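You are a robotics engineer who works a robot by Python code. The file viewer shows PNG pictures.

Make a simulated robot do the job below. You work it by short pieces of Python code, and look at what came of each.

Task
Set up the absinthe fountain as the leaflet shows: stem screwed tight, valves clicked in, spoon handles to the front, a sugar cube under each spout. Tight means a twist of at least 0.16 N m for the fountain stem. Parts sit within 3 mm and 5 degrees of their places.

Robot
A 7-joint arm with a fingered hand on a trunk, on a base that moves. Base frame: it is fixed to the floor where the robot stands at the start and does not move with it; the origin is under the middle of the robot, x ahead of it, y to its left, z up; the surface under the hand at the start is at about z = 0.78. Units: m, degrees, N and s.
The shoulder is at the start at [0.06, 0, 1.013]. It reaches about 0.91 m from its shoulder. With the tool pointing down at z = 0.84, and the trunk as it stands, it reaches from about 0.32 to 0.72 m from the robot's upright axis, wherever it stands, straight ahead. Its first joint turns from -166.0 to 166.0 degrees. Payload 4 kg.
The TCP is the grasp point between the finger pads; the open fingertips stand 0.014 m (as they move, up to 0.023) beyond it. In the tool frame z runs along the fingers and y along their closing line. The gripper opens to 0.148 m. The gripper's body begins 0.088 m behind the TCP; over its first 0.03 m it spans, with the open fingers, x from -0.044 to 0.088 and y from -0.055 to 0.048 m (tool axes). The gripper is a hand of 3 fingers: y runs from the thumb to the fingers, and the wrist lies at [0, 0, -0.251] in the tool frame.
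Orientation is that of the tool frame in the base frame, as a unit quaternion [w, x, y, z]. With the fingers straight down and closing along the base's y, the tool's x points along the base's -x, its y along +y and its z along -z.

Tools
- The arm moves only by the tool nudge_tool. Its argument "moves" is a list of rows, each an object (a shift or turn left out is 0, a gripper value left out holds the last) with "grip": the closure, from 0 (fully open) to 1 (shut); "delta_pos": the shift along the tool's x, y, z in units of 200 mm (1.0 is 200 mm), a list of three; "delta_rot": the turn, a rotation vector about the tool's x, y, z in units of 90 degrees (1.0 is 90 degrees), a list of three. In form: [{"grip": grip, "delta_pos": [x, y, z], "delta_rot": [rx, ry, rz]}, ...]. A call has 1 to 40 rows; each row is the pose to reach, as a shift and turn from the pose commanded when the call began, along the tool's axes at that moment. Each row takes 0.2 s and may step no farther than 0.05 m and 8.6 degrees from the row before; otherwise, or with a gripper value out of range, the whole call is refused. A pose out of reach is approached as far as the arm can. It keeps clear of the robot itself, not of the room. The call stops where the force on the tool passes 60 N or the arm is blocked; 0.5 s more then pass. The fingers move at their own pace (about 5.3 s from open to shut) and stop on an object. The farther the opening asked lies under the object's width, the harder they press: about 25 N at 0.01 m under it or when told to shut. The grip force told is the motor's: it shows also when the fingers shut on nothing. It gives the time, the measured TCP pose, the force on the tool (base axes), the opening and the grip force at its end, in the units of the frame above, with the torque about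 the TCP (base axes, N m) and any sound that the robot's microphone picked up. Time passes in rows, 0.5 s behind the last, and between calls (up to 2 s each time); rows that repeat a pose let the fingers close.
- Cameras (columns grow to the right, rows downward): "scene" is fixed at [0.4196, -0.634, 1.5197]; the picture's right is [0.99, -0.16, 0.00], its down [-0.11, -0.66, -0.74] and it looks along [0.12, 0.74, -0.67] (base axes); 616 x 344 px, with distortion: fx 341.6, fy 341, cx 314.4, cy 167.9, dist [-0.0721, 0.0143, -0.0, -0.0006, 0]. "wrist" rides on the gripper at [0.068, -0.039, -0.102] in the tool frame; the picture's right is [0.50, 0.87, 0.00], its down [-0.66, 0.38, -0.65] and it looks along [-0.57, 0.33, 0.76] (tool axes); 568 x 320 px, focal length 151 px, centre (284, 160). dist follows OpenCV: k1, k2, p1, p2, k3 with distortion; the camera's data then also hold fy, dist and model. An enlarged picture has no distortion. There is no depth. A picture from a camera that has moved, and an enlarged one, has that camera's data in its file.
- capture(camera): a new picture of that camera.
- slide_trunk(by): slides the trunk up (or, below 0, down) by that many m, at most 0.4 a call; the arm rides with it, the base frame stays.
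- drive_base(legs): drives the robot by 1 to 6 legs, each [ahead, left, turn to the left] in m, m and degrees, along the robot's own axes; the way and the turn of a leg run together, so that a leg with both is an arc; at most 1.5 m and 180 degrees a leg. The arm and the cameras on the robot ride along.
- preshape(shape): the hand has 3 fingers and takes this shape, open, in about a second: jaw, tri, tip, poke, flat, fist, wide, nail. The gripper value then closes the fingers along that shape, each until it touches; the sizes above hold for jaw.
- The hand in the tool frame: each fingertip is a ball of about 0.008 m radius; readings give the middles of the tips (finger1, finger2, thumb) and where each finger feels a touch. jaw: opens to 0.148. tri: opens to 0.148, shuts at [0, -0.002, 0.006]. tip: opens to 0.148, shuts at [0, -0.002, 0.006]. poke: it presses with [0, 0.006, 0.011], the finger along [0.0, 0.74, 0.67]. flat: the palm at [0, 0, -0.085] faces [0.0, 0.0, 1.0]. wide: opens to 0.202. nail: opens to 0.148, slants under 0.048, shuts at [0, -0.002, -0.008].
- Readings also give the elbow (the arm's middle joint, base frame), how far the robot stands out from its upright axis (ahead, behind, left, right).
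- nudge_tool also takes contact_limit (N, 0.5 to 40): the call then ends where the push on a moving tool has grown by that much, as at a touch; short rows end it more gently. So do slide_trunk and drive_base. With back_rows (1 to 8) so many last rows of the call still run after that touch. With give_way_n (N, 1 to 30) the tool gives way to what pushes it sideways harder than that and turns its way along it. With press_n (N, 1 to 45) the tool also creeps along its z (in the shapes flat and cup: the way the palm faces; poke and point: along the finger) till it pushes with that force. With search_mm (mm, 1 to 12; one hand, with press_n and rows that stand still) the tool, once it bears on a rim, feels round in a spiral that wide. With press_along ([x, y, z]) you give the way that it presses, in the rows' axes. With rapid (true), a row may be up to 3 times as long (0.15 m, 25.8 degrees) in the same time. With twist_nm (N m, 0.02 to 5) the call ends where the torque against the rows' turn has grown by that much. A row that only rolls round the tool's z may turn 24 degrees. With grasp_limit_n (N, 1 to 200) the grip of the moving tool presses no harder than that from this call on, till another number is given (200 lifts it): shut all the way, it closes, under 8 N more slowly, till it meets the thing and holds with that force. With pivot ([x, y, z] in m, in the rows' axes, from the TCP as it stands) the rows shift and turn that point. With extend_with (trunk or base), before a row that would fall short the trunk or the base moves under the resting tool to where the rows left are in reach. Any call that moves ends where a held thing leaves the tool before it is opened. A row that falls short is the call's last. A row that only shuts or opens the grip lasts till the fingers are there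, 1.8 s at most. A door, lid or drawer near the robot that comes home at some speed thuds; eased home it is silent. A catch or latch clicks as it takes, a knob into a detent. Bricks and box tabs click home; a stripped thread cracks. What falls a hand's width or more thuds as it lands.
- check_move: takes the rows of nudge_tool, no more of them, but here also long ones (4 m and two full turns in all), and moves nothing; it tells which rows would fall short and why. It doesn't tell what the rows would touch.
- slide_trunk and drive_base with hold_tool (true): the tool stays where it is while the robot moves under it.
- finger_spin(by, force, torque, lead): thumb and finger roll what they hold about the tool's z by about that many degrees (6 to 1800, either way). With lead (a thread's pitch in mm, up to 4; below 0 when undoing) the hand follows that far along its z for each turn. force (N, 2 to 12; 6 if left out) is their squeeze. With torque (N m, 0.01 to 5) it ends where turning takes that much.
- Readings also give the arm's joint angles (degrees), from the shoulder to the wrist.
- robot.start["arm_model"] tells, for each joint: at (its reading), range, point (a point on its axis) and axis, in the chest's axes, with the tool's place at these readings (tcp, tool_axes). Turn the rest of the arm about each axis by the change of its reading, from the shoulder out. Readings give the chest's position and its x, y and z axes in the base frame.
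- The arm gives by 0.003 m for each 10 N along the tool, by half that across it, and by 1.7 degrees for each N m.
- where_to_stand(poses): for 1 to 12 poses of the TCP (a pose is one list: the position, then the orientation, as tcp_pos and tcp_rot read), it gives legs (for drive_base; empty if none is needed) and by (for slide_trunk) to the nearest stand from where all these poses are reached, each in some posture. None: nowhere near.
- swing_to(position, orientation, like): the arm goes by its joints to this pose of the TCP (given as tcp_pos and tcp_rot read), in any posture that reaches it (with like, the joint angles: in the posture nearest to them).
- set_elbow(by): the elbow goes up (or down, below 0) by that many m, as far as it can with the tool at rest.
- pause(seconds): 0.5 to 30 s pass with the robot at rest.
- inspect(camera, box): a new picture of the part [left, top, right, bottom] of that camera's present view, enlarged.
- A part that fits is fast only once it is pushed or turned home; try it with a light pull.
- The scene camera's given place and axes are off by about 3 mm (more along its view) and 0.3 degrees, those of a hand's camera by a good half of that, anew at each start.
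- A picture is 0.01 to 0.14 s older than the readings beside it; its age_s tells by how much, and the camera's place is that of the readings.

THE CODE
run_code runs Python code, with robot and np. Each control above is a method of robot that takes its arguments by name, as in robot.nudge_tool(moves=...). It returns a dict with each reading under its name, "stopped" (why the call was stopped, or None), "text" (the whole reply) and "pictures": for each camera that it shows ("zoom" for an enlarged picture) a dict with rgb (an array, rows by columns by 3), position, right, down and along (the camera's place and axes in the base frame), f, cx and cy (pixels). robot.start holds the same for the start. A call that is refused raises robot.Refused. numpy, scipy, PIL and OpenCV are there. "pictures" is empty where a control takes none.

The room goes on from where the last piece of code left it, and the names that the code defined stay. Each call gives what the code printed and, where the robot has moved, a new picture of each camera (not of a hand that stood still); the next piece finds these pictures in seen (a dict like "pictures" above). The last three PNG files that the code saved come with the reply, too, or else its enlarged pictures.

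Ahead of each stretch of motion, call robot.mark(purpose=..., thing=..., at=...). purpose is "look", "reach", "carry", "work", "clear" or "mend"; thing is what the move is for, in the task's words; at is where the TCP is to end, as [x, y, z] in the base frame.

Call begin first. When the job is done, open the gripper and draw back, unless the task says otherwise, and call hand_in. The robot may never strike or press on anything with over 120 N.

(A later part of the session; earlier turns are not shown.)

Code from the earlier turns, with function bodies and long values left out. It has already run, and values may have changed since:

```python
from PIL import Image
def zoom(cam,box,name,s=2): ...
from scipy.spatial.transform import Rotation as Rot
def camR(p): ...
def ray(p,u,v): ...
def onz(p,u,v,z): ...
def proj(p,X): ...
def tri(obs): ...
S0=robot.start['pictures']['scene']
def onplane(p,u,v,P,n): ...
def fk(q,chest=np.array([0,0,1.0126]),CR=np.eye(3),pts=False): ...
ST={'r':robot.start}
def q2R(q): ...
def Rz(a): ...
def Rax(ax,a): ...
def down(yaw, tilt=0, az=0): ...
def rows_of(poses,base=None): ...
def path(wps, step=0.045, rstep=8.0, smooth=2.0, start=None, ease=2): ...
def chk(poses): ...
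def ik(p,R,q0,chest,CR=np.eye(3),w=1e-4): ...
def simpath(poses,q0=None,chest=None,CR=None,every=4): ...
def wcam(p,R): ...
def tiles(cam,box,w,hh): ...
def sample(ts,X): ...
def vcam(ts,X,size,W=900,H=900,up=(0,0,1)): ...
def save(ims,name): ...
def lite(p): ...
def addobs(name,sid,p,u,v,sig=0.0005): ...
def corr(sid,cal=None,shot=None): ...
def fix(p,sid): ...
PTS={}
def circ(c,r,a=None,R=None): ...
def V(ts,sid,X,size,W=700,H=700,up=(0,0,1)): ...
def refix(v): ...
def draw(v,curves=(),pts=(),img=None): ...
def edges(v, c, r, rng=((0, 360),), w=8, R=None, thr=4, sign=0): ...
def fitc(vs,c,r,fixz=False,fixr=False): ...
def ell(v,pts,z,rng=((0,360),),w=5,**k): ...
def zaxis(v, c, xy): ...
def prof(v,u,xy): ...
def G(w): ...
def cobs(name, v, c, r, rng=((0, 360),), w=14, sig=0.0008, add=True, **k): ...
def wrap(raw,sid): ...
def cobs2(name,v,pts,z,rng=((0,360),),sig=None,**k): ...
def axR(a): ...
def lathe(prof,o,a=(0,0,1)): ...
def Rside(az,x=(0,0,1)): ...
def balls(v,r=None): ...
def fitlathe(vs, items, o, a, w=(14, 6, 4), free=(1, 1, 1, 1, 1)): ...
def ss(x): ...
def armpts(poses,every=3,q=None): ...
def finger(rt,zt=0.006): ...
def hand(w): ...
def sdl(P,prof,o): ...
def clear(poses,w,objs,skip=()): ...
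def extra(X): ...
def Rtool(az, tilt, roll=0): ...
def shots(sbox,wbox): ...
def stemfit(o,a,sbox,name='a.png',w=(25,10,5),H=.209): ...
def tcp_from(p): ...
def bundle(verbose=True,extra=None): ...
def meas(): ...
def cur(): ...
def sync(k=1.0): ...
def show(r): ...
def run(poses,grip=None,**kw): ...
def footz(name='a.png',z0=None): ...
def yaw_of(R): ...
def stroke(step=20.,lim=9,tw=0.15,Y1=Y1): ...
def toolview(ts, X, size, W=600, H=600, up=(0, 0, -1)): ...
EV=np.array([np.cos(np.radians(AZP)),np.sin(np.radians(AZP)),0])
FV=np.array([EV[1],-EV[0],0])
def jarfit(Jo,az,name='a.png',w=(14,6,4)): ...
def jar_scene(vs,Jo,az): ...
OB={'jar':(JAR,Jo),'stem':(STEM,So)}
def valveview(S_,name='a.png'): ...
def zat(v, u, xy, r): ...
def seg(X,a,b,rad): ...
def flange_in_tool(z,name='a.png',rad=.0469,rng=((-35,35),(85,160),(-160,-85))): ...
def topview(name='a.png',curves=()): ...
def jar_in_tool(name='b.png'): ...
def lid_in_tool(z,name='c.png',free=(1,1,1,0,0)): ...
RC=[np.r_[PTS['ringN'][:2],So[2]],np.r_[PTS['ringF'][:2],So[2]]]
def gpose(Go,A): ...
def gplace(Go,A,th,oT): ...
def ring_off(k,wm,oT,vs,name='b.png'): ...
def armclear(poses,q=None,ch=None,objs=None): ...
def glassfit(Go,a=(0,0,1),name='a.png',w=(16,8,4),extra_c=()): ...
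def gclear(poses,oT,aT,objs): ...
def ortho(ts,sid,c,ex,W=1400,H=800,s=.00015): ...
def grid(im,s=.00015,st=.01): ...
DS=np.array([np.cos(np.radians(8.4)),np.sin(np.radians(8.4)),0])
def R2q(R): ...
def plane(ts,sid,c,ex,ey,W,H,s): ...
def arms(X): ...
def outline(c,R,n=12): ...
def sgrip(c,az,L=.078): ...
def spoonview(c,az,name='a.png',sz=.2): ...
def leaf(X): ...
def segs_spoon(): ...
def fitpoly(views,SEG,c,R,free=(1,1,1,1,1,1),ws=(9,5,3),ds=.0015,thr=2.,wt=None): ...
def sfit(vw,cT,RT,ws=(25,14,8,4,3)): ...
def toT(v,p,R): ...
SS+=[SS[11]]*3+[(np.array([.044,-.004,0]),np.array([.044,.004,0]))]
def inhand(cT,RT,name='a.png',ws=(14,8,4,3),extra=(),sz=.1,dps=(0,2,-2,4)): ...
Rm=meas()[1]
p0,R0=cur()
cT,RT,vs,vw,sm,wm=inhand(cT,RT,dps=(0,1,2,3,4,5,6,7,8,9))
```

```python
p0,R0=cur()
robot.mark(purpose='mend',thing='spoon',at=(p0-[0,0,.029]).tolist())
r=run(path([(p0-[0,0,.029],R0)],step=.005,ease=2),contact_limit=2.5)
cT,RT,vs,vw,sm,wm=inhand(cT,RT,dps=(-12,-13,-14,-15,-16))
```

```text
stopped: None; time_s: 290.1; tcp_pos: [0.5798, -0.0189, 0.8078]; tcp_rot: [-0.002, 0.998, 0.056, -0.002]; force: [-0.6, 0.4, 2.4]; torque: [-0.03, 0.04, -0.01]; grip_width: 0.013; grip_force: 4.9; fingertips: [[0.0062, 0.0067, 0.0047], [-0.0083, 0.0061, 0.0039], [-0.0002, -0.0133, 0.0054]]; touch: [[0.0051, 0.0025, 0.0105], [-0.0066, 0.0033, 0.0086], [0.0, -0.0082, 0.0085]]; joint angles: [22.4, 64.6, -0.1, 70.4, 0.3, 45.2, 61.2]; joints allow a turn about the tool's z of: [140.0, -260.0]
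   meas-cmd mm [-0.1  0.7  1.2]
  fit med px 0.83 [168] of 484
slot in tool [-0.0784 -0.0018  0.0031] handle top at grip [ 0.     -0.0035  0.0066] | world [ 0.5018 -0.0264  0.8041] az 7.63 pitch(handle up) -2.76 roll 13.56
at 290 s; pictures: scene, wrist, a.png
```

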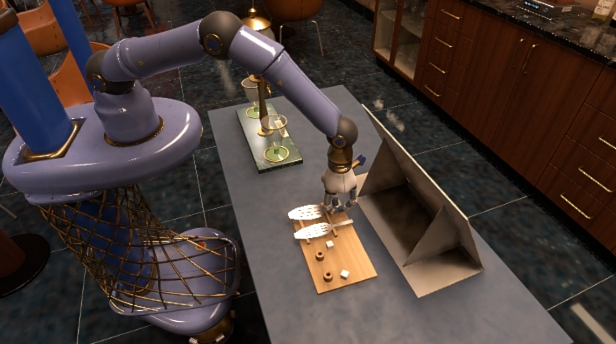

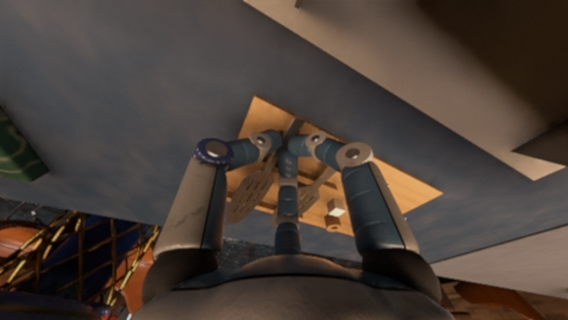

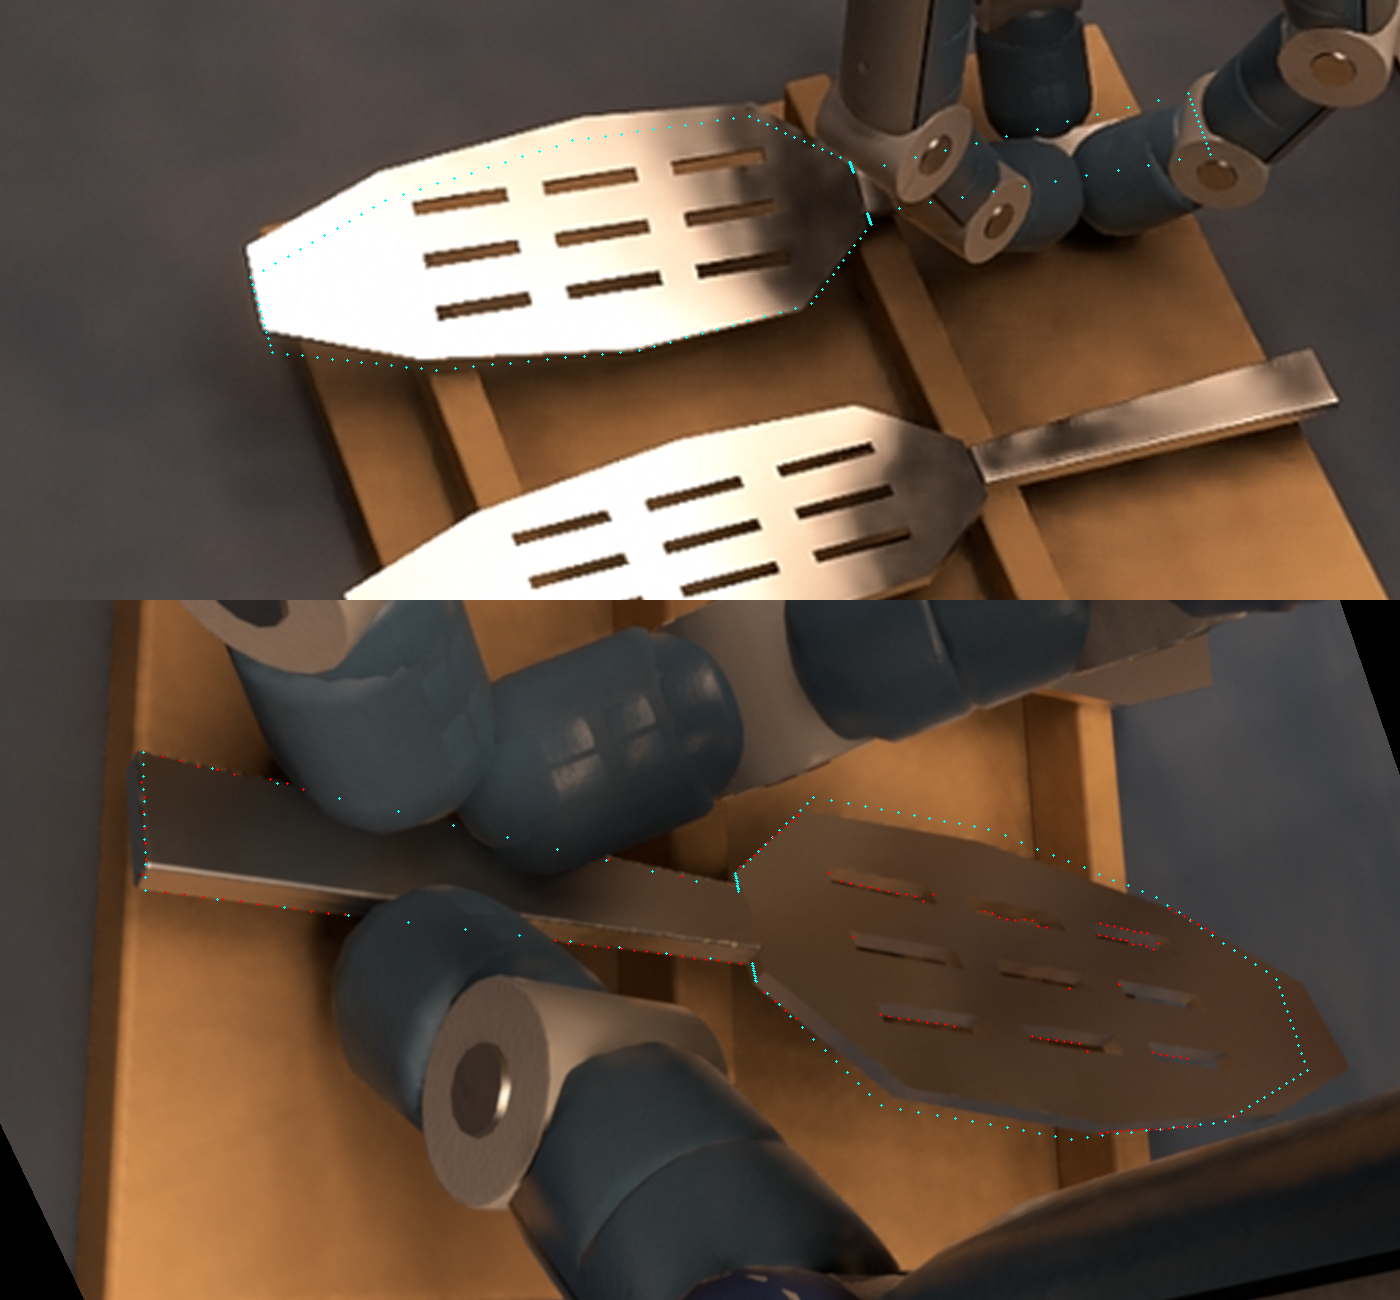

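```python
p0,R0=cur();RE=down(98.0)
h=np.r_[PTS['spB'][:2],.826]+.079*Rz(8)[:,0]
ps=path([(p0+[0,0,.016],R0),(h,RE)],step=.008,rstep=8.3,smooth=1,ease=1);ps[2][2]=G(.058)
clear(ps,.058,OB);armclear(ps)
r=run([[p0,R0,G(.028)]]+ps)
def onrails(c,az,name='a.png',ws=(25,14,8,4,3)):
    p0,R0=cur();Rm=meas()[1];u=proj(S0,c+.03*Rz(az)[:,0])[0].astype(int)
    sm,wm,sid=shots([u[0]-50,u[1]-32,u[0]+50,u[1]+24],[200,85,385,200])
    vs=V(sm,'S',c+.03*Rz(az)[:,0]+[0,0,.005],.085,1400,600)
    c,R,E=fitpoly([vs],SS,c,Rz(az),free=(1,1,0,0,0,1),ws=ws);az=np.degrees(np.arctan2(R[1,0],R[0,0]))
    vw=toolview(wm,Rm.T@(c+.045*R[:,0]-p0),.085,1400,700,up=Rm.T@R[:,1])
    cT,RT,E2=fitpoly([vw],SS,Rm.T@(c-p0),Rm.T@R,free=(1,1,1,0,0,1),ws=(14,8,4,3))
    print('spoon',c,round(az,2),'in tool',cT,'tcp implied - cur',((c-Rm@cT-p0)*1000).round(1))
    Image.fromarray(np.vstack([draw(vs,[outline(c,R)],E[0]),draw(vw,[outline(cT,RT)],E2[0])])).save(name);return c,az,cT,RT
cS,azS,cT,RT=onrails(PTS['spB']+[.001,0,0],8.)
```

```text
clearance leaf (0.0016, 5, 'cam')
  arm clearance (0.07, 0, 'leaf') end q [ 11.  64. -19.  72.  23.  48. 136.] 0.0
stopped: None; time_s: 294.3; tcp_pos: [0.5796, -0.0149, 0.8277]; tcp_rot: [-0.002, 0.755, -0.656, 0.002]; force: [-0.2, 0.0, -0.2]; torque: [-0.03, -0.02, -0.03]; grip_width: 0.0575; grip_force: 0.1; fingertips: [[0.032, 0.0182, 0.006], [-0.0333, 0.0195, 0.0059], [0.0001, -0.0374, 0.0063]]; joint angles: [11.4, 63.0, -18.7, 72.8, 22.9, 47.5, 136.3]; joints allow a turn about the tool's z of: [50.0, -350.0]
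   meas-cmd mm [1.1 1.1 1.7]
  fit med px 0.53 [454] of 484
  fit med px 0.53 [426] of 484
spoon [ 0.5003 -0.0266  0.801 ] 8.21 in tool [-0.0007  0.079   0.0266] tcp implied - cur [-0.3 -0.5  1.6]
at 294 s; pictures: scene, wrist, a.png
```

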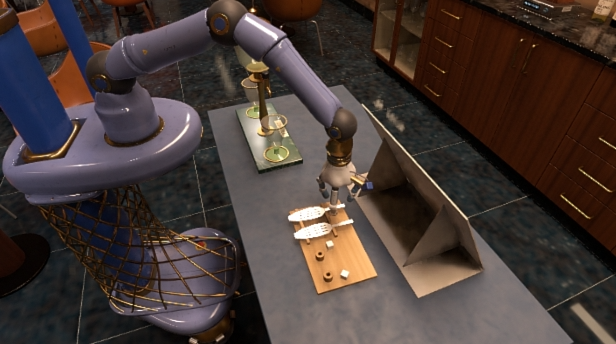

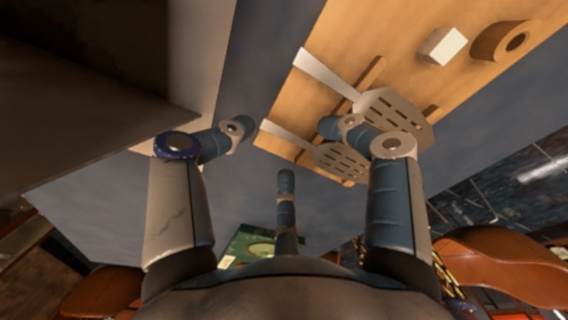

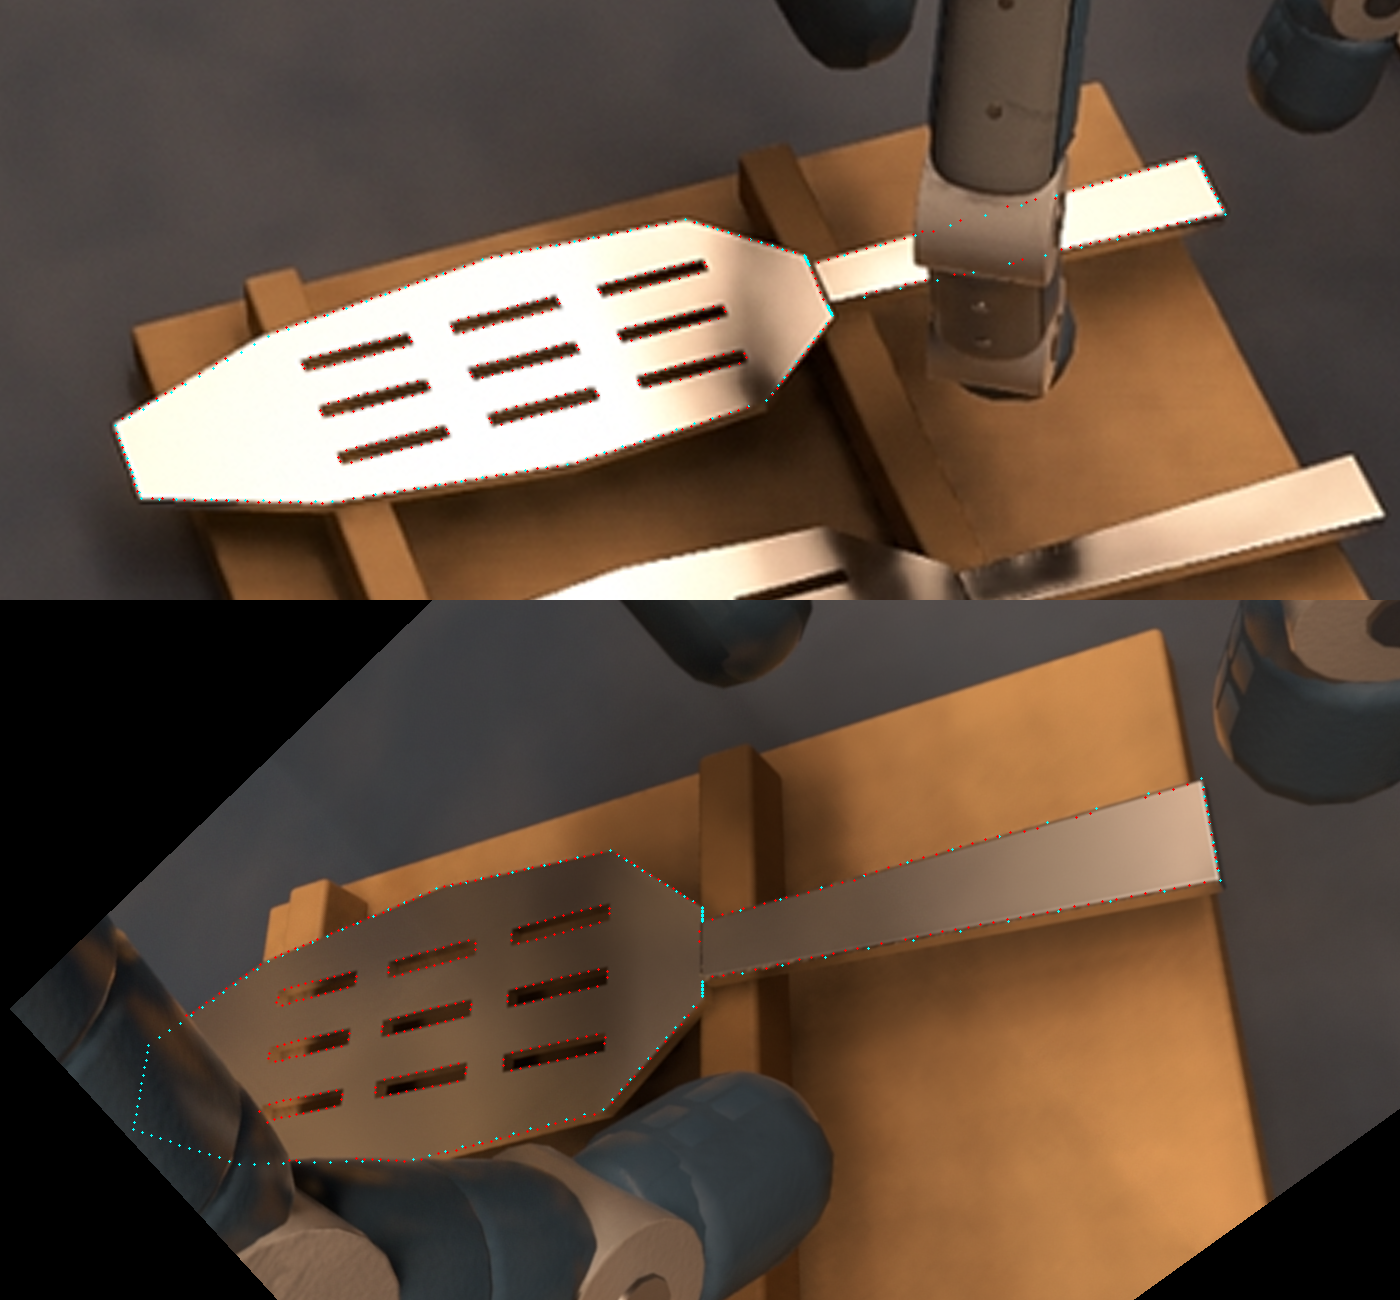

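```python
def leaf(X):
    t=np.array([.673,.121,1.045]);q=X-t;s=-(q@EV);P=np.c_[q@FV,q[:,2]]
    def sg(a,b): a=np.array(a);e=np.array(b)-a;k=np.clip((P-a)@e/(e@e),0,1);return np.linalg.norm(P-a-k[:,None]*e,axis=1)
    d=np.hypot(sg((0,0),(.12,-.263)),s-np.clip(s,0,.425))
    for s0 in(.085,.34): d=np.minimum(d,np.hypot(sg((.012,-.04),(-.032,-.263)),s-s0)-.004)
    return d
OB['leaf']=(leaf,None)
ST['cmd']=(cS-meas()[1]@cT,cur()[1]);p0,R0=cur()
RE=down(90+azS,2,azS);g=cS+.079*Rz(azS)[:,0]+[0,0,-.0015-.0013]-RE[:,2]*.006
ps=path([(g+[0,0,.012],RE),(g,RE)],step=.006,smooth=1,ease=1);clear(ps,.058,OB)
r=run(ps,contact_limit=2.5)
if not r['stopped']:
    p0,R0=cur();r=run([[p0,R0,G(.036)]],grasp_limit_n=7.5)
cS2,azS2,cT,RT=onrails(cS-.002*DS,azS)
```

```text
clearance leaf (0.033, 4, 'dist2')
stopped: stopped in row 5: the force on the tool changed by as much as was asked; the commanded pose now lies on the row's line, as far along as the tool got; time_s: 296.2; tcp_pos: [0.5788, -0.0157, 0.8043]; tcp_rot: [-0.014, 0.755, -0.656, 0.012]; force: [-0.3, 0.4, 1.5]; torque: [0.04, 0.04, -0.01]; grip_width: 0.058; grip_force: 0.2; fingertips: [[0.032, 0.0182, 0.006], [-0.0333, 0.0195, 0.0059], [0.0001, -0.0374, 0.0063]]; touch: [None, [-0.0291, 0.0228, 0.0148], None]; joint angles: [12.4, 64.6, -17.2, 74.1, 24.4, 43.0, 134.5]; joints allow a turn about the tool's z of: [50.0, -360.0]
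   meas-cmd mm [ 0.6 -0.4  0.1]
  fit med px 0.56 [444] of 484
  fit med px 0.56 [380] of 484
spoon [ 0.5004 -0.0267  0.801 ] 8.19 in tool [-0.0003  0.0788  0.0007] tcp implied - cur [-0.4 -0.3  0.3]
at 296 s; pictures: scene, wrist, a.png
```

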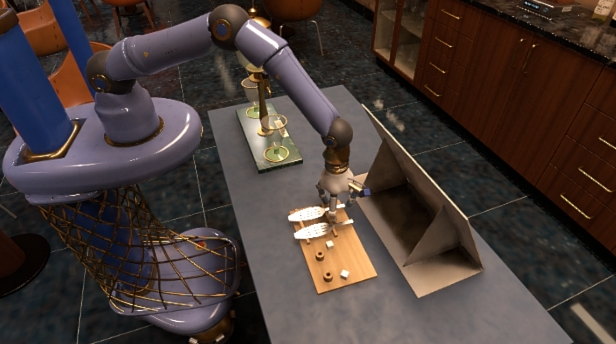

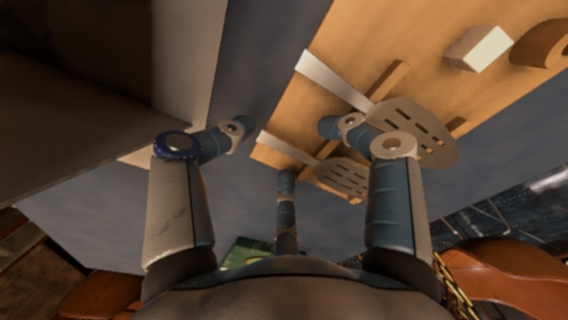

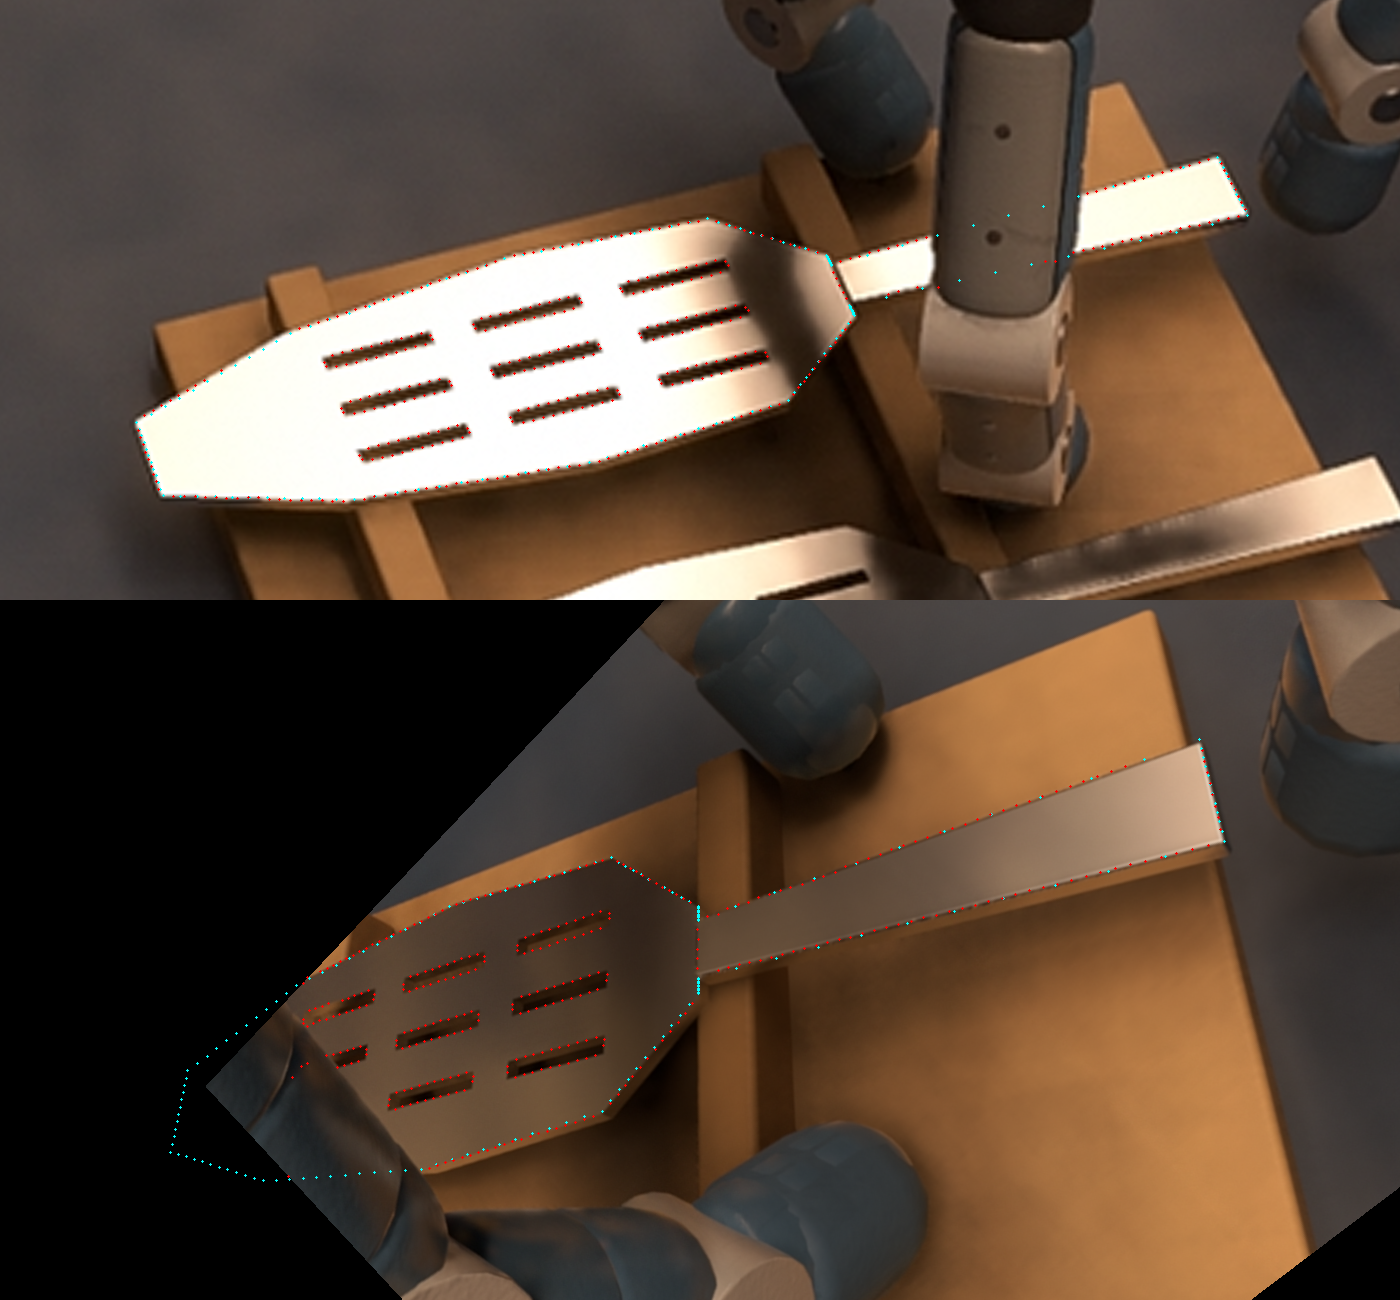

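```python
p0,R0=cur();r=run([[p0+[0,0,.0007],R0],[p0+[0,0,.0007],R0,G(.036)]],grasp_limit_n=7.5)
cS2,azS2,cT,RT=onrails(cS-.002*DS,azS)
```

```text
stopped: None; time_s: 298.0; tcp_pos: [0.5799, -0.0148, 0.8043]; tcp_rot: [-0.013, 0.755, -0.656, 0.013]; force: [-0.1, 0.5, 0.7]; torque: [-0.02, -0.01, 0.0]; grip_width: 0.0364; grip_force: 0.0; fingertips: [[0.0205, 0.0127, 0.0049], [-0.022, 0.0119, 0.0053], [-0.0008, -0.0244, 0.0058]]; joint angles: [12.3, 64.5, -17.2, 74.2, 24.4, 42.9, 134.5]; joints allow a turn about the tool's z of: [50.0, -360.0]
   meas-cmd mm [ 1.1  0.9 -0.7]
  fit med px 0.56 [243] of 484
  fit med px 0.59 [208] of 484
spoon [ 0.4935 -0.0275  0.801 ] 8.2 in tool [ 0.0008  0.0871 -0.0007] tcp implied - cur [ 0.5  0.9 -1.4]
at 298 s; pictures: scene, wrist, a.png
```

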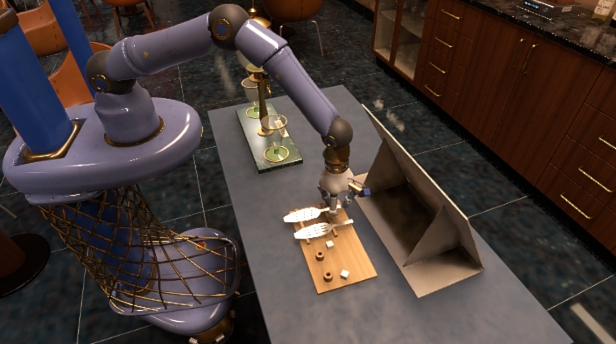

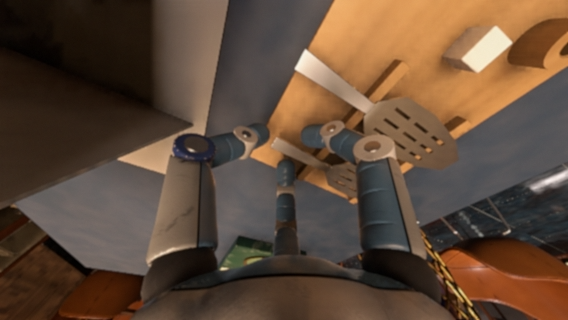

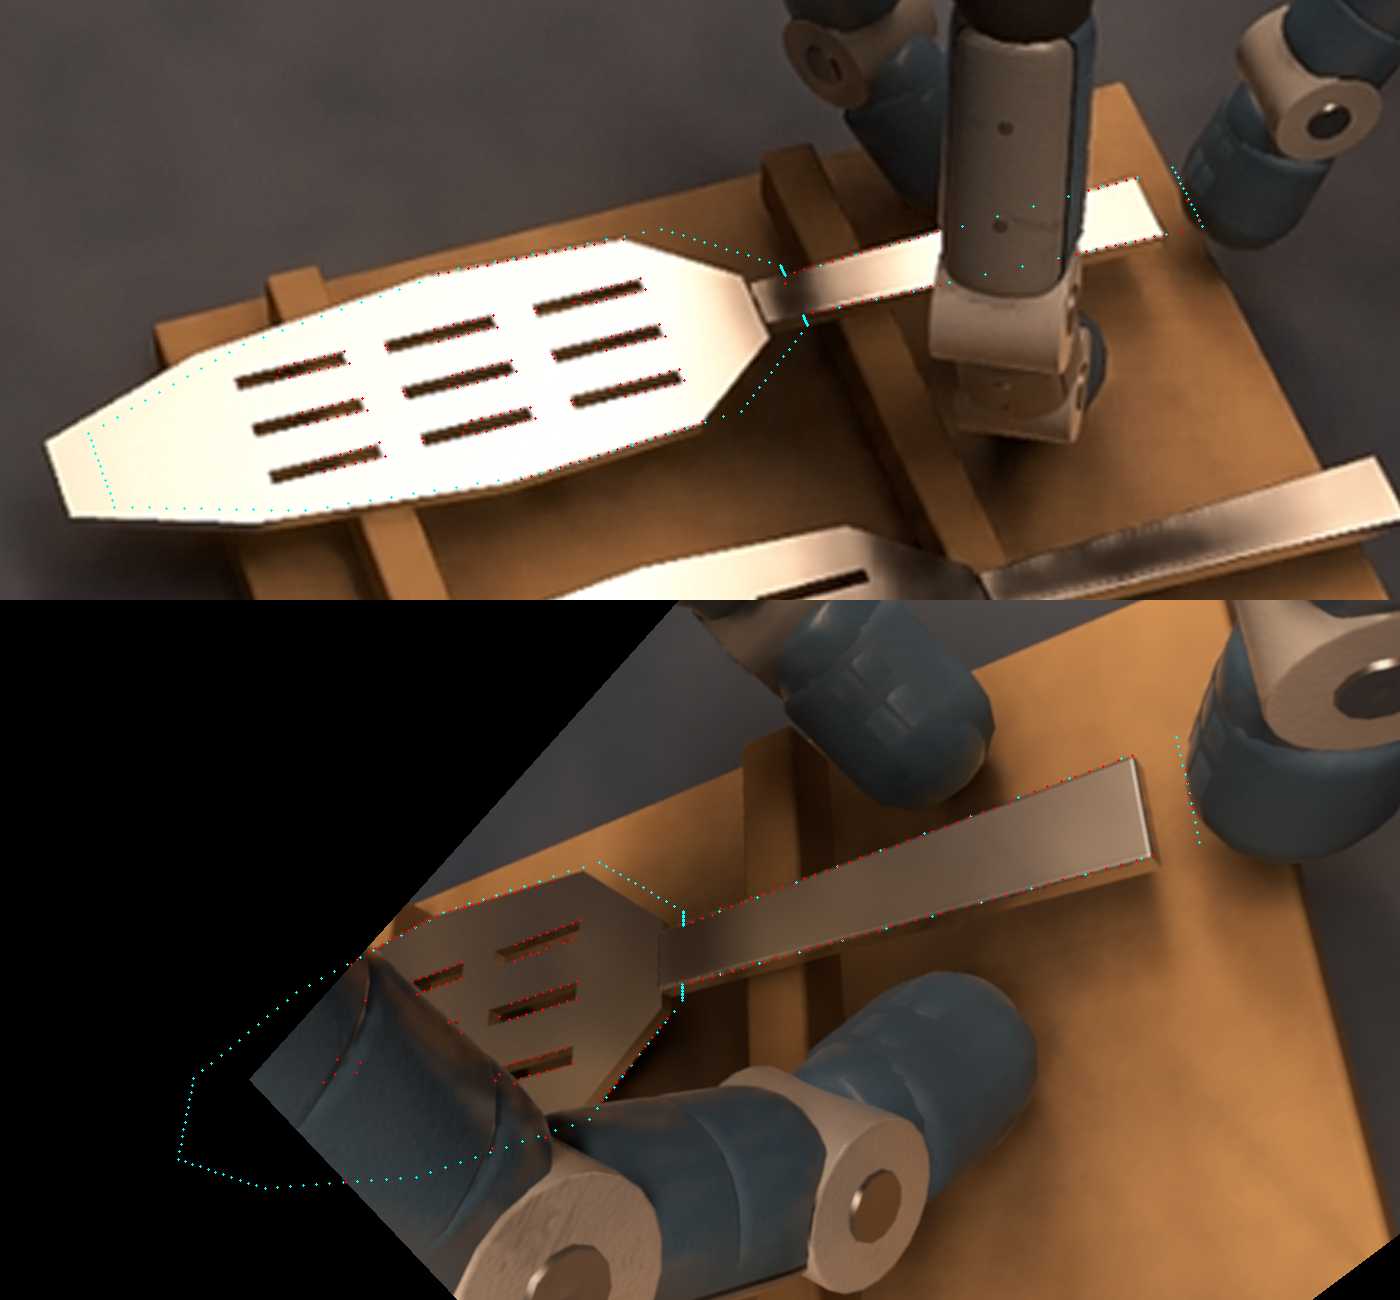

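```python
p0,R0=cur();RE=down(90+azS,5.5,azS);piv=np.array([0,.012,.006]);g=p0+R0@piv-RE@piv-[0,0,.0006]
r=run([[g+[0,0,.0003],RE,1.0],[g+[0,0,.0003],RE],[g,RE],[g,RE],[g,RE],[g,RE],[g,RE],[g,RE]],grasp_limit_n=7.5)
def inhand(cT,RT,name='a.png',ws=(14,8,4,3),extra=(),sz=.1,dps=(0,2,-2,4),dxs=(0,),drs=(0,),dys=(0,)):
    p0,R0=cur();Rm=meas()[1];cw=p0+Rm@(cT+.03*RT[:,0]);u=proj(S0,cw)[0].astype(int)
    sm,wm,sid=shots([u[0]-50,max(0,u[1]-32),u[0]+50,max(0,u[1]-32)+56],[255,110,420,250])
    vs=V(sm,'S',cw,sz,1400,600);vw=toolview(wm,cT+.05*RT[:,0],.075,1400,700,up=(-1,0,0))
    best=None;g=cT+RT[:,0]*.095
    import io,contextlib
    with contextlib.redirect_stdout(io.StringIO()):
      for dp in dps:
       for dx in dxs:
        for dr in drs:
         for dy in dys:
          Q=Rax(RT[:,1],-dp)@Rax(RT[:,0],dr)@Rax(RT[:,2],dy);c,R,E=fitpoly([vw,toT(vs,p0,Rm)],SS,g+Q@(cT-g)+dx*RT[:,0],Q@RT,ws=ws,thr=1.5)
          n=len(E[0])+len(E[1])
          if best is None or n>best[2]: best=(c,R,n)
    cT,RT,E=fitpoly([vw],SS,best[0],best[1],ws=(6,4,3),thr=1.5);Rw=Rm@RT
    print('slot in tool',cT,'end',cT+RT[:,0]*.104,'| world',p0+Rm@cT,'az',np.degrees(np.arctan2(Rw[1,0],Rw[0,0])).round(2),'pitch(handle up)',np.degrees(np.arcsin(Rw[2,0])).round(2),'roll',np.degrees(np.arcsin(Rw[2,1])).round(2))
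    Image.fromarray(np.vstack([draw(vs,[outline(p0+Rm@cT,Rm@RT)]+list(extra)),draw(vw,[outline(cT,RT)]+[(e-p0)@Rm for e in extra],E[0])])).save(name);return cT,RT,vs,vw,sm,wm
p0,R0=cur();Rm=meas()[1]
cT,RT,vs,vw,sm,wm=inhand(Rm.T@(cS-.018*DS-p0),Rm.T@Rz(azS),dps=(0,-3),dxs=(-.003,0,.003))
```

```text
stopped: stopped in row 8: the held thing left the tool; the commanded pose is now the measured one; time_s: 300.2; tcp_pos: [0.5789, -0.0154, 0.8052]; tcp_rot: [-0.034, 0.757, -0.651, 0.031]; force: [0.4, -0.8, -0.6]; mean force: [-0.15, -0.18, 0.03]; torque: [0.05, 0.0, 0.0]; grip_width: 0.0047; grip_force: 0.1; fingertips: [[0.0093, 0.0051, 0.0053], [-0.0087, 0.0058, 0.0058], [0.0006, -0.0082, 0.0063]]; joint angles: [14.1, 62.6, -15.0, 78.1, 26.0, 38.2, 130.9]; joints allow a turn about the tool's z of: [60.0, -360.0]
   meas-cmd mm [0.2 0.1 0.3]
  fit med px 1.04 [93] of 484
slot in tool [-0.0002  0.1012 -0.0047] end [ 0.0003 -0.0021  0.007 ] | world [ 0.4788 -0.0304  0.8005] az 8.35 pitch(handle up) -1.19 roll 5.0
at 300 s; pictures: scene, wrist, a.png
```

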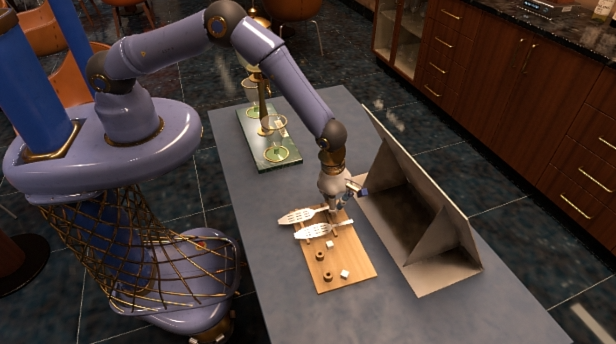

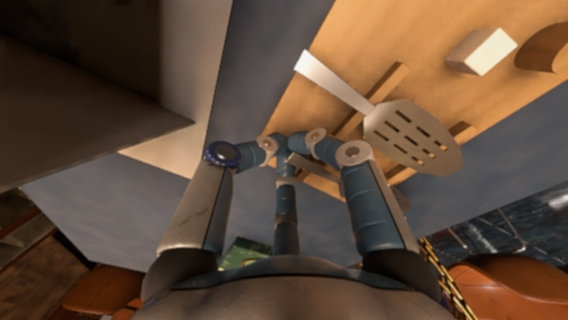

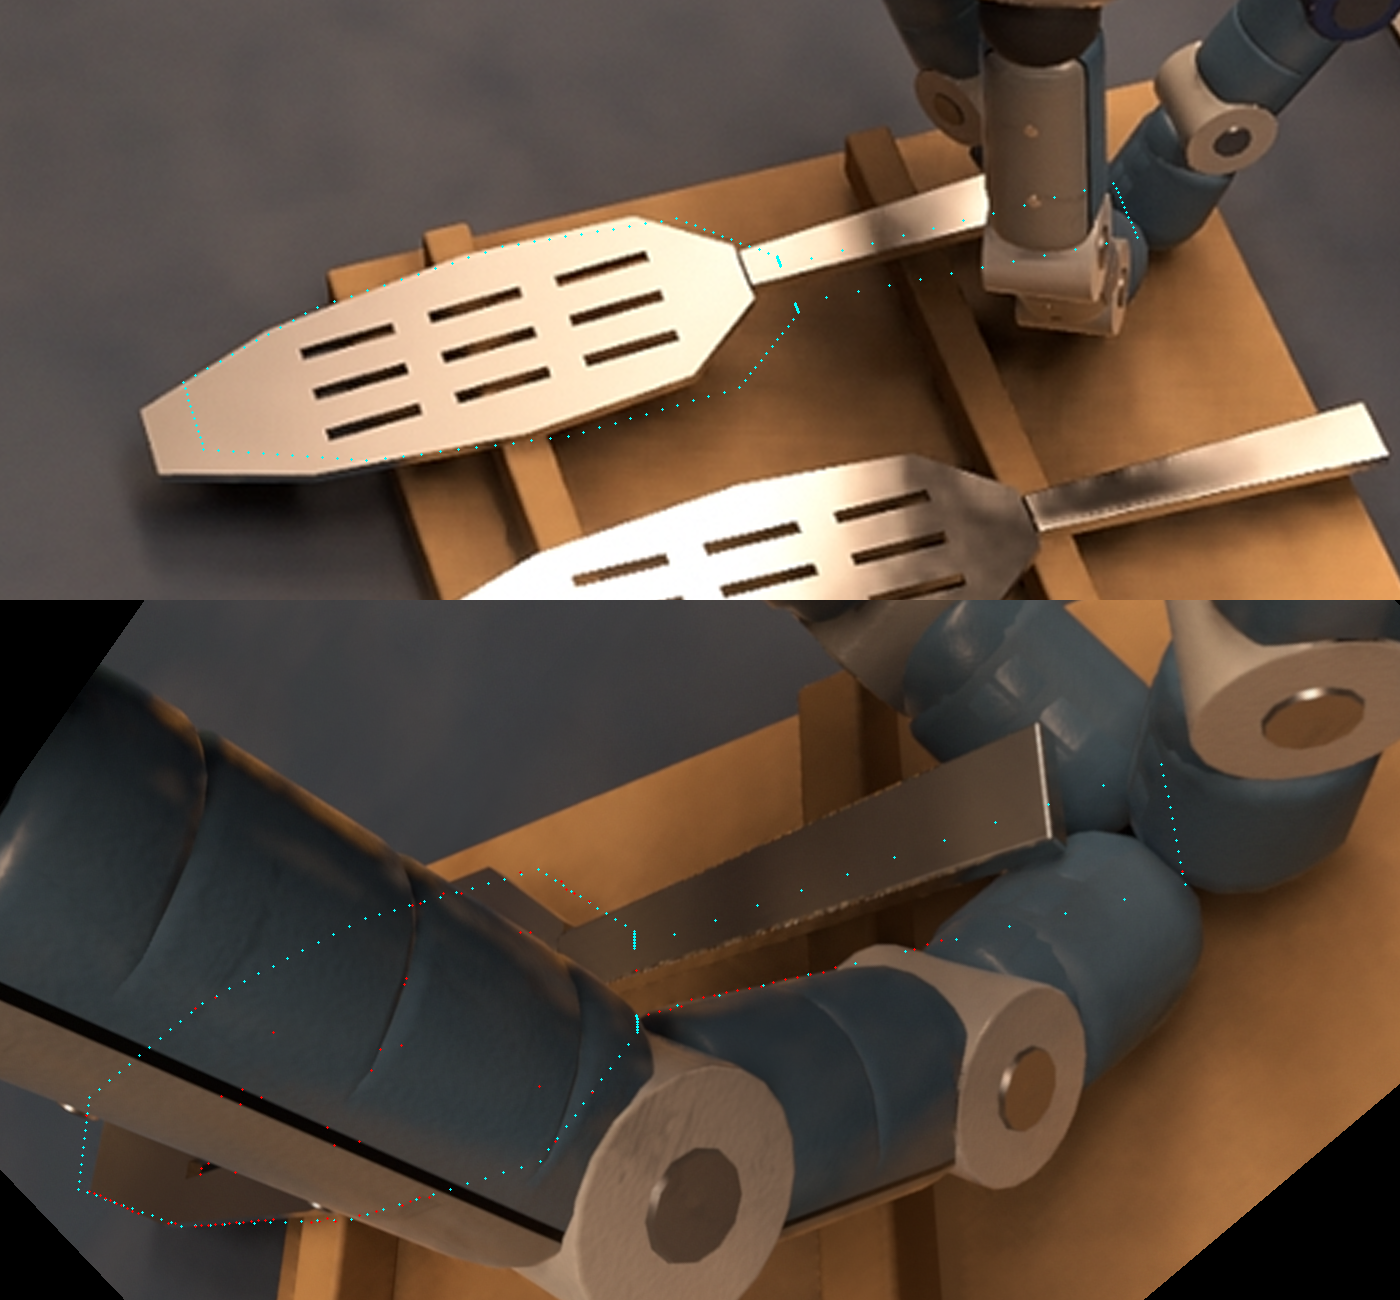

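```python
p0,R0=cur();RE=down(90+azS);g=np.r_[(cS+.075*Rz(azS)[:,0])[:2],.8056]
robot.mark(purpose='mend',thing='spoon',at=g.tolist())
r=run([[p0+[0,0,.0008],R0,G(.022)],[p0+[0,0,.0008],R0],[p0+[0,0,.0008],R0]]+path([(g,RE)],step=.003,rstep=3,ease=1,start=(p0+[0,0,.0008],R0)))
cS2,azS2,cT,RT=onrails(cS-.028*DS,azS)
```

```text
stopped: None; time_s: 302.3; tcp_pos: [0.5737, -0.0165, 0.8063]; tcp_rot: [0.001, 0.755, -0.655, 0.0]; force: [0.1, -0.5, 0.1]; torque: [0.0, 0.0, -0.01]; grip_width: 0.0207; grip_force: 0.0; fingertips: [[0.0162, 0.0098, 0.0059], [-0.0157, 0.01, 0.0067], [-0.0003, -0.0187, 0.0064]]; joint angles: [11.5, 65.1, -18.5, 73.2, 23.5, 45.4, 135.5]; joints allow a turn about the tool's z of: [50.0, -350.0]
   meas-cmd mm [-0.8 -0.7  0.7]
  fit med px 0.73 [444] of 484
  fit med px 0.66 [191] of 484
spoon [ 0.4713 -0.0309  0.801 ] 7.55 in tool [-0.0002  0.1029  0.005 ] tcp implied - cur [-1.1 -0.6  0. ]
at 302 s; pictures: scene, wrist, a.png
```

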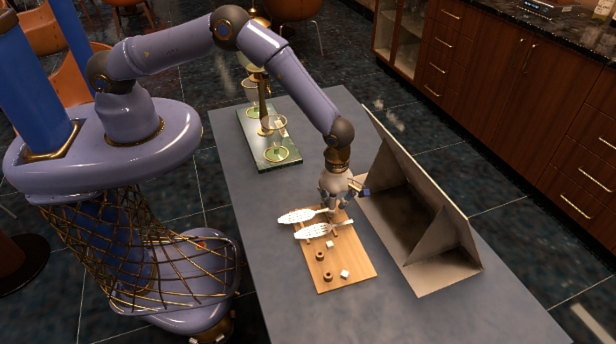

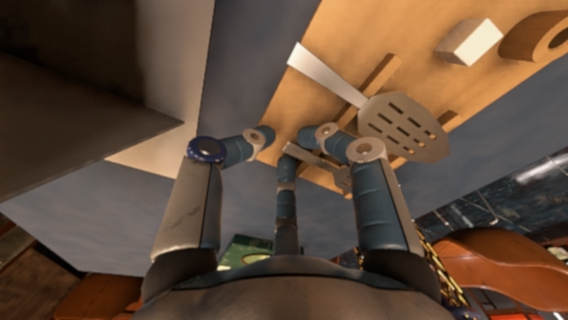

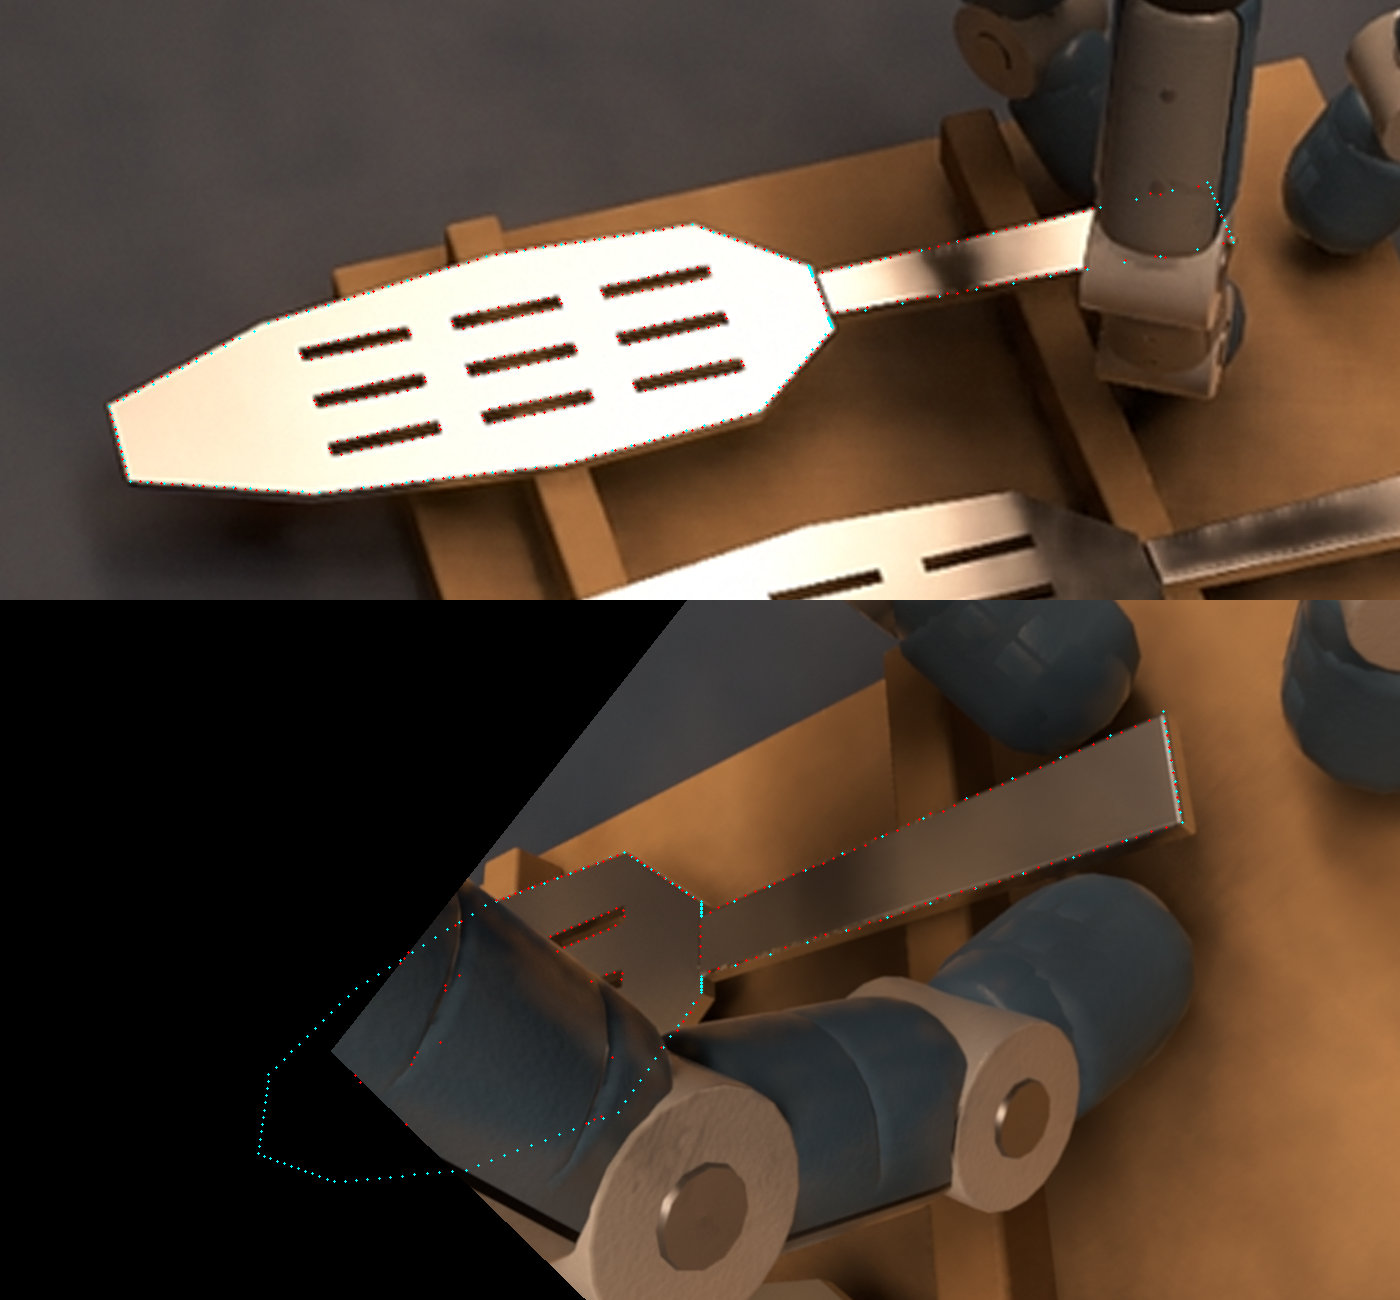

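```python
p0,R0=cur();r=run([[p0,R0,G(.008)]],grasp_limit_n=4)
if not r['stopped'] and r.get('touch') and r['touch'][0] and r['touch'][1]:
    p0,R0=cur();ps=path([(p0+.037*Rz(8.2)[:,0],R0)],step=.008,ease=2);clear(ps,.008,OB)
    robot.mark(purpose='mend',thing='spoon',at=ps[-1][0].tolist());r=run(ps)
    cS,azS,cT,RT=onrails(cS2+.037*DS,azS2)
else: cS2,azS2,cT,RT=onrails(cS2,azS2)
```

```text
stopped: None; time_s: 303.4; tcp_pos: [0.5741, -0.0166, 0.8063]; tcp_rot: [0.002, 0.755, -0.655, 0.0]; force: [0.1, -0.7, -0.4]; mean force: [-0.19, -0.06, -0.11]; torque: [-0.02, -0.02, 0.0]; grip_width: 0.0105; grip_force: 4.4; fingertips: [[0.0118, 0.0056, 0.0054], [-0.0113, 0.0062, 0.0052], [-0.0004, -0.0103, 0.0051]]; touch: [[0.005, 0.0054, 0.0048], [-0.0059, 0.0044, 0.0045], [0.0, -0.0028, 0.0052]]; joint angles: [11.5, 65.1, -18.5, 73.2, 23.6, 45.4, 135.5]; joints allow a turn about the tool's z of: [50.0, -350.0]
   meas-cmd mm [-0.2 -0.6  0.5]
  clearance leaf (0.0235, 6, 'dist2')
stopped: None; time_s: 305.0; tcp_pos: [0.6098, -0.0124, 0.8047]; tcp_rot: [0.002, 0.755, -0.655, 0.0]; force: [0.1, 0.8, 0.1]; torque: [0.02, -0.01, 0.0]; grip_width: 0.01; grip_force: 3.8; fingertips: [[0.0118, 0.0056, 0.0054], [-0.0117, 0.0055, 0.0059], [0.0001, -0.0084, 0.0055]]; touch: [[0.0065, 0.0063, 0.0055], [-0.0061, 0.0064, 0.0067], [0.0, -0.0037, 0.005]]; joint angles: [11.0, 70.6, -19.4, 60.8, 23.2, 52.1, 139.6]; joints allow a turn about the tool's z of: [40.0, -350.0]
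   meas-cmd mm [-1.1 -1.5 -1.2]
  fit med px 0.72 [430] of 484
  fit med px 0.65 [150] of 484
spoon [ 0.5093 -0.028   0.801 ] 9.1 in tool [0.0004 0.1026 0.0056] tcp implied - cur [ 0.3 -1.8  0.6]
at 305 s; pictures: scene, wrist, a.png
```

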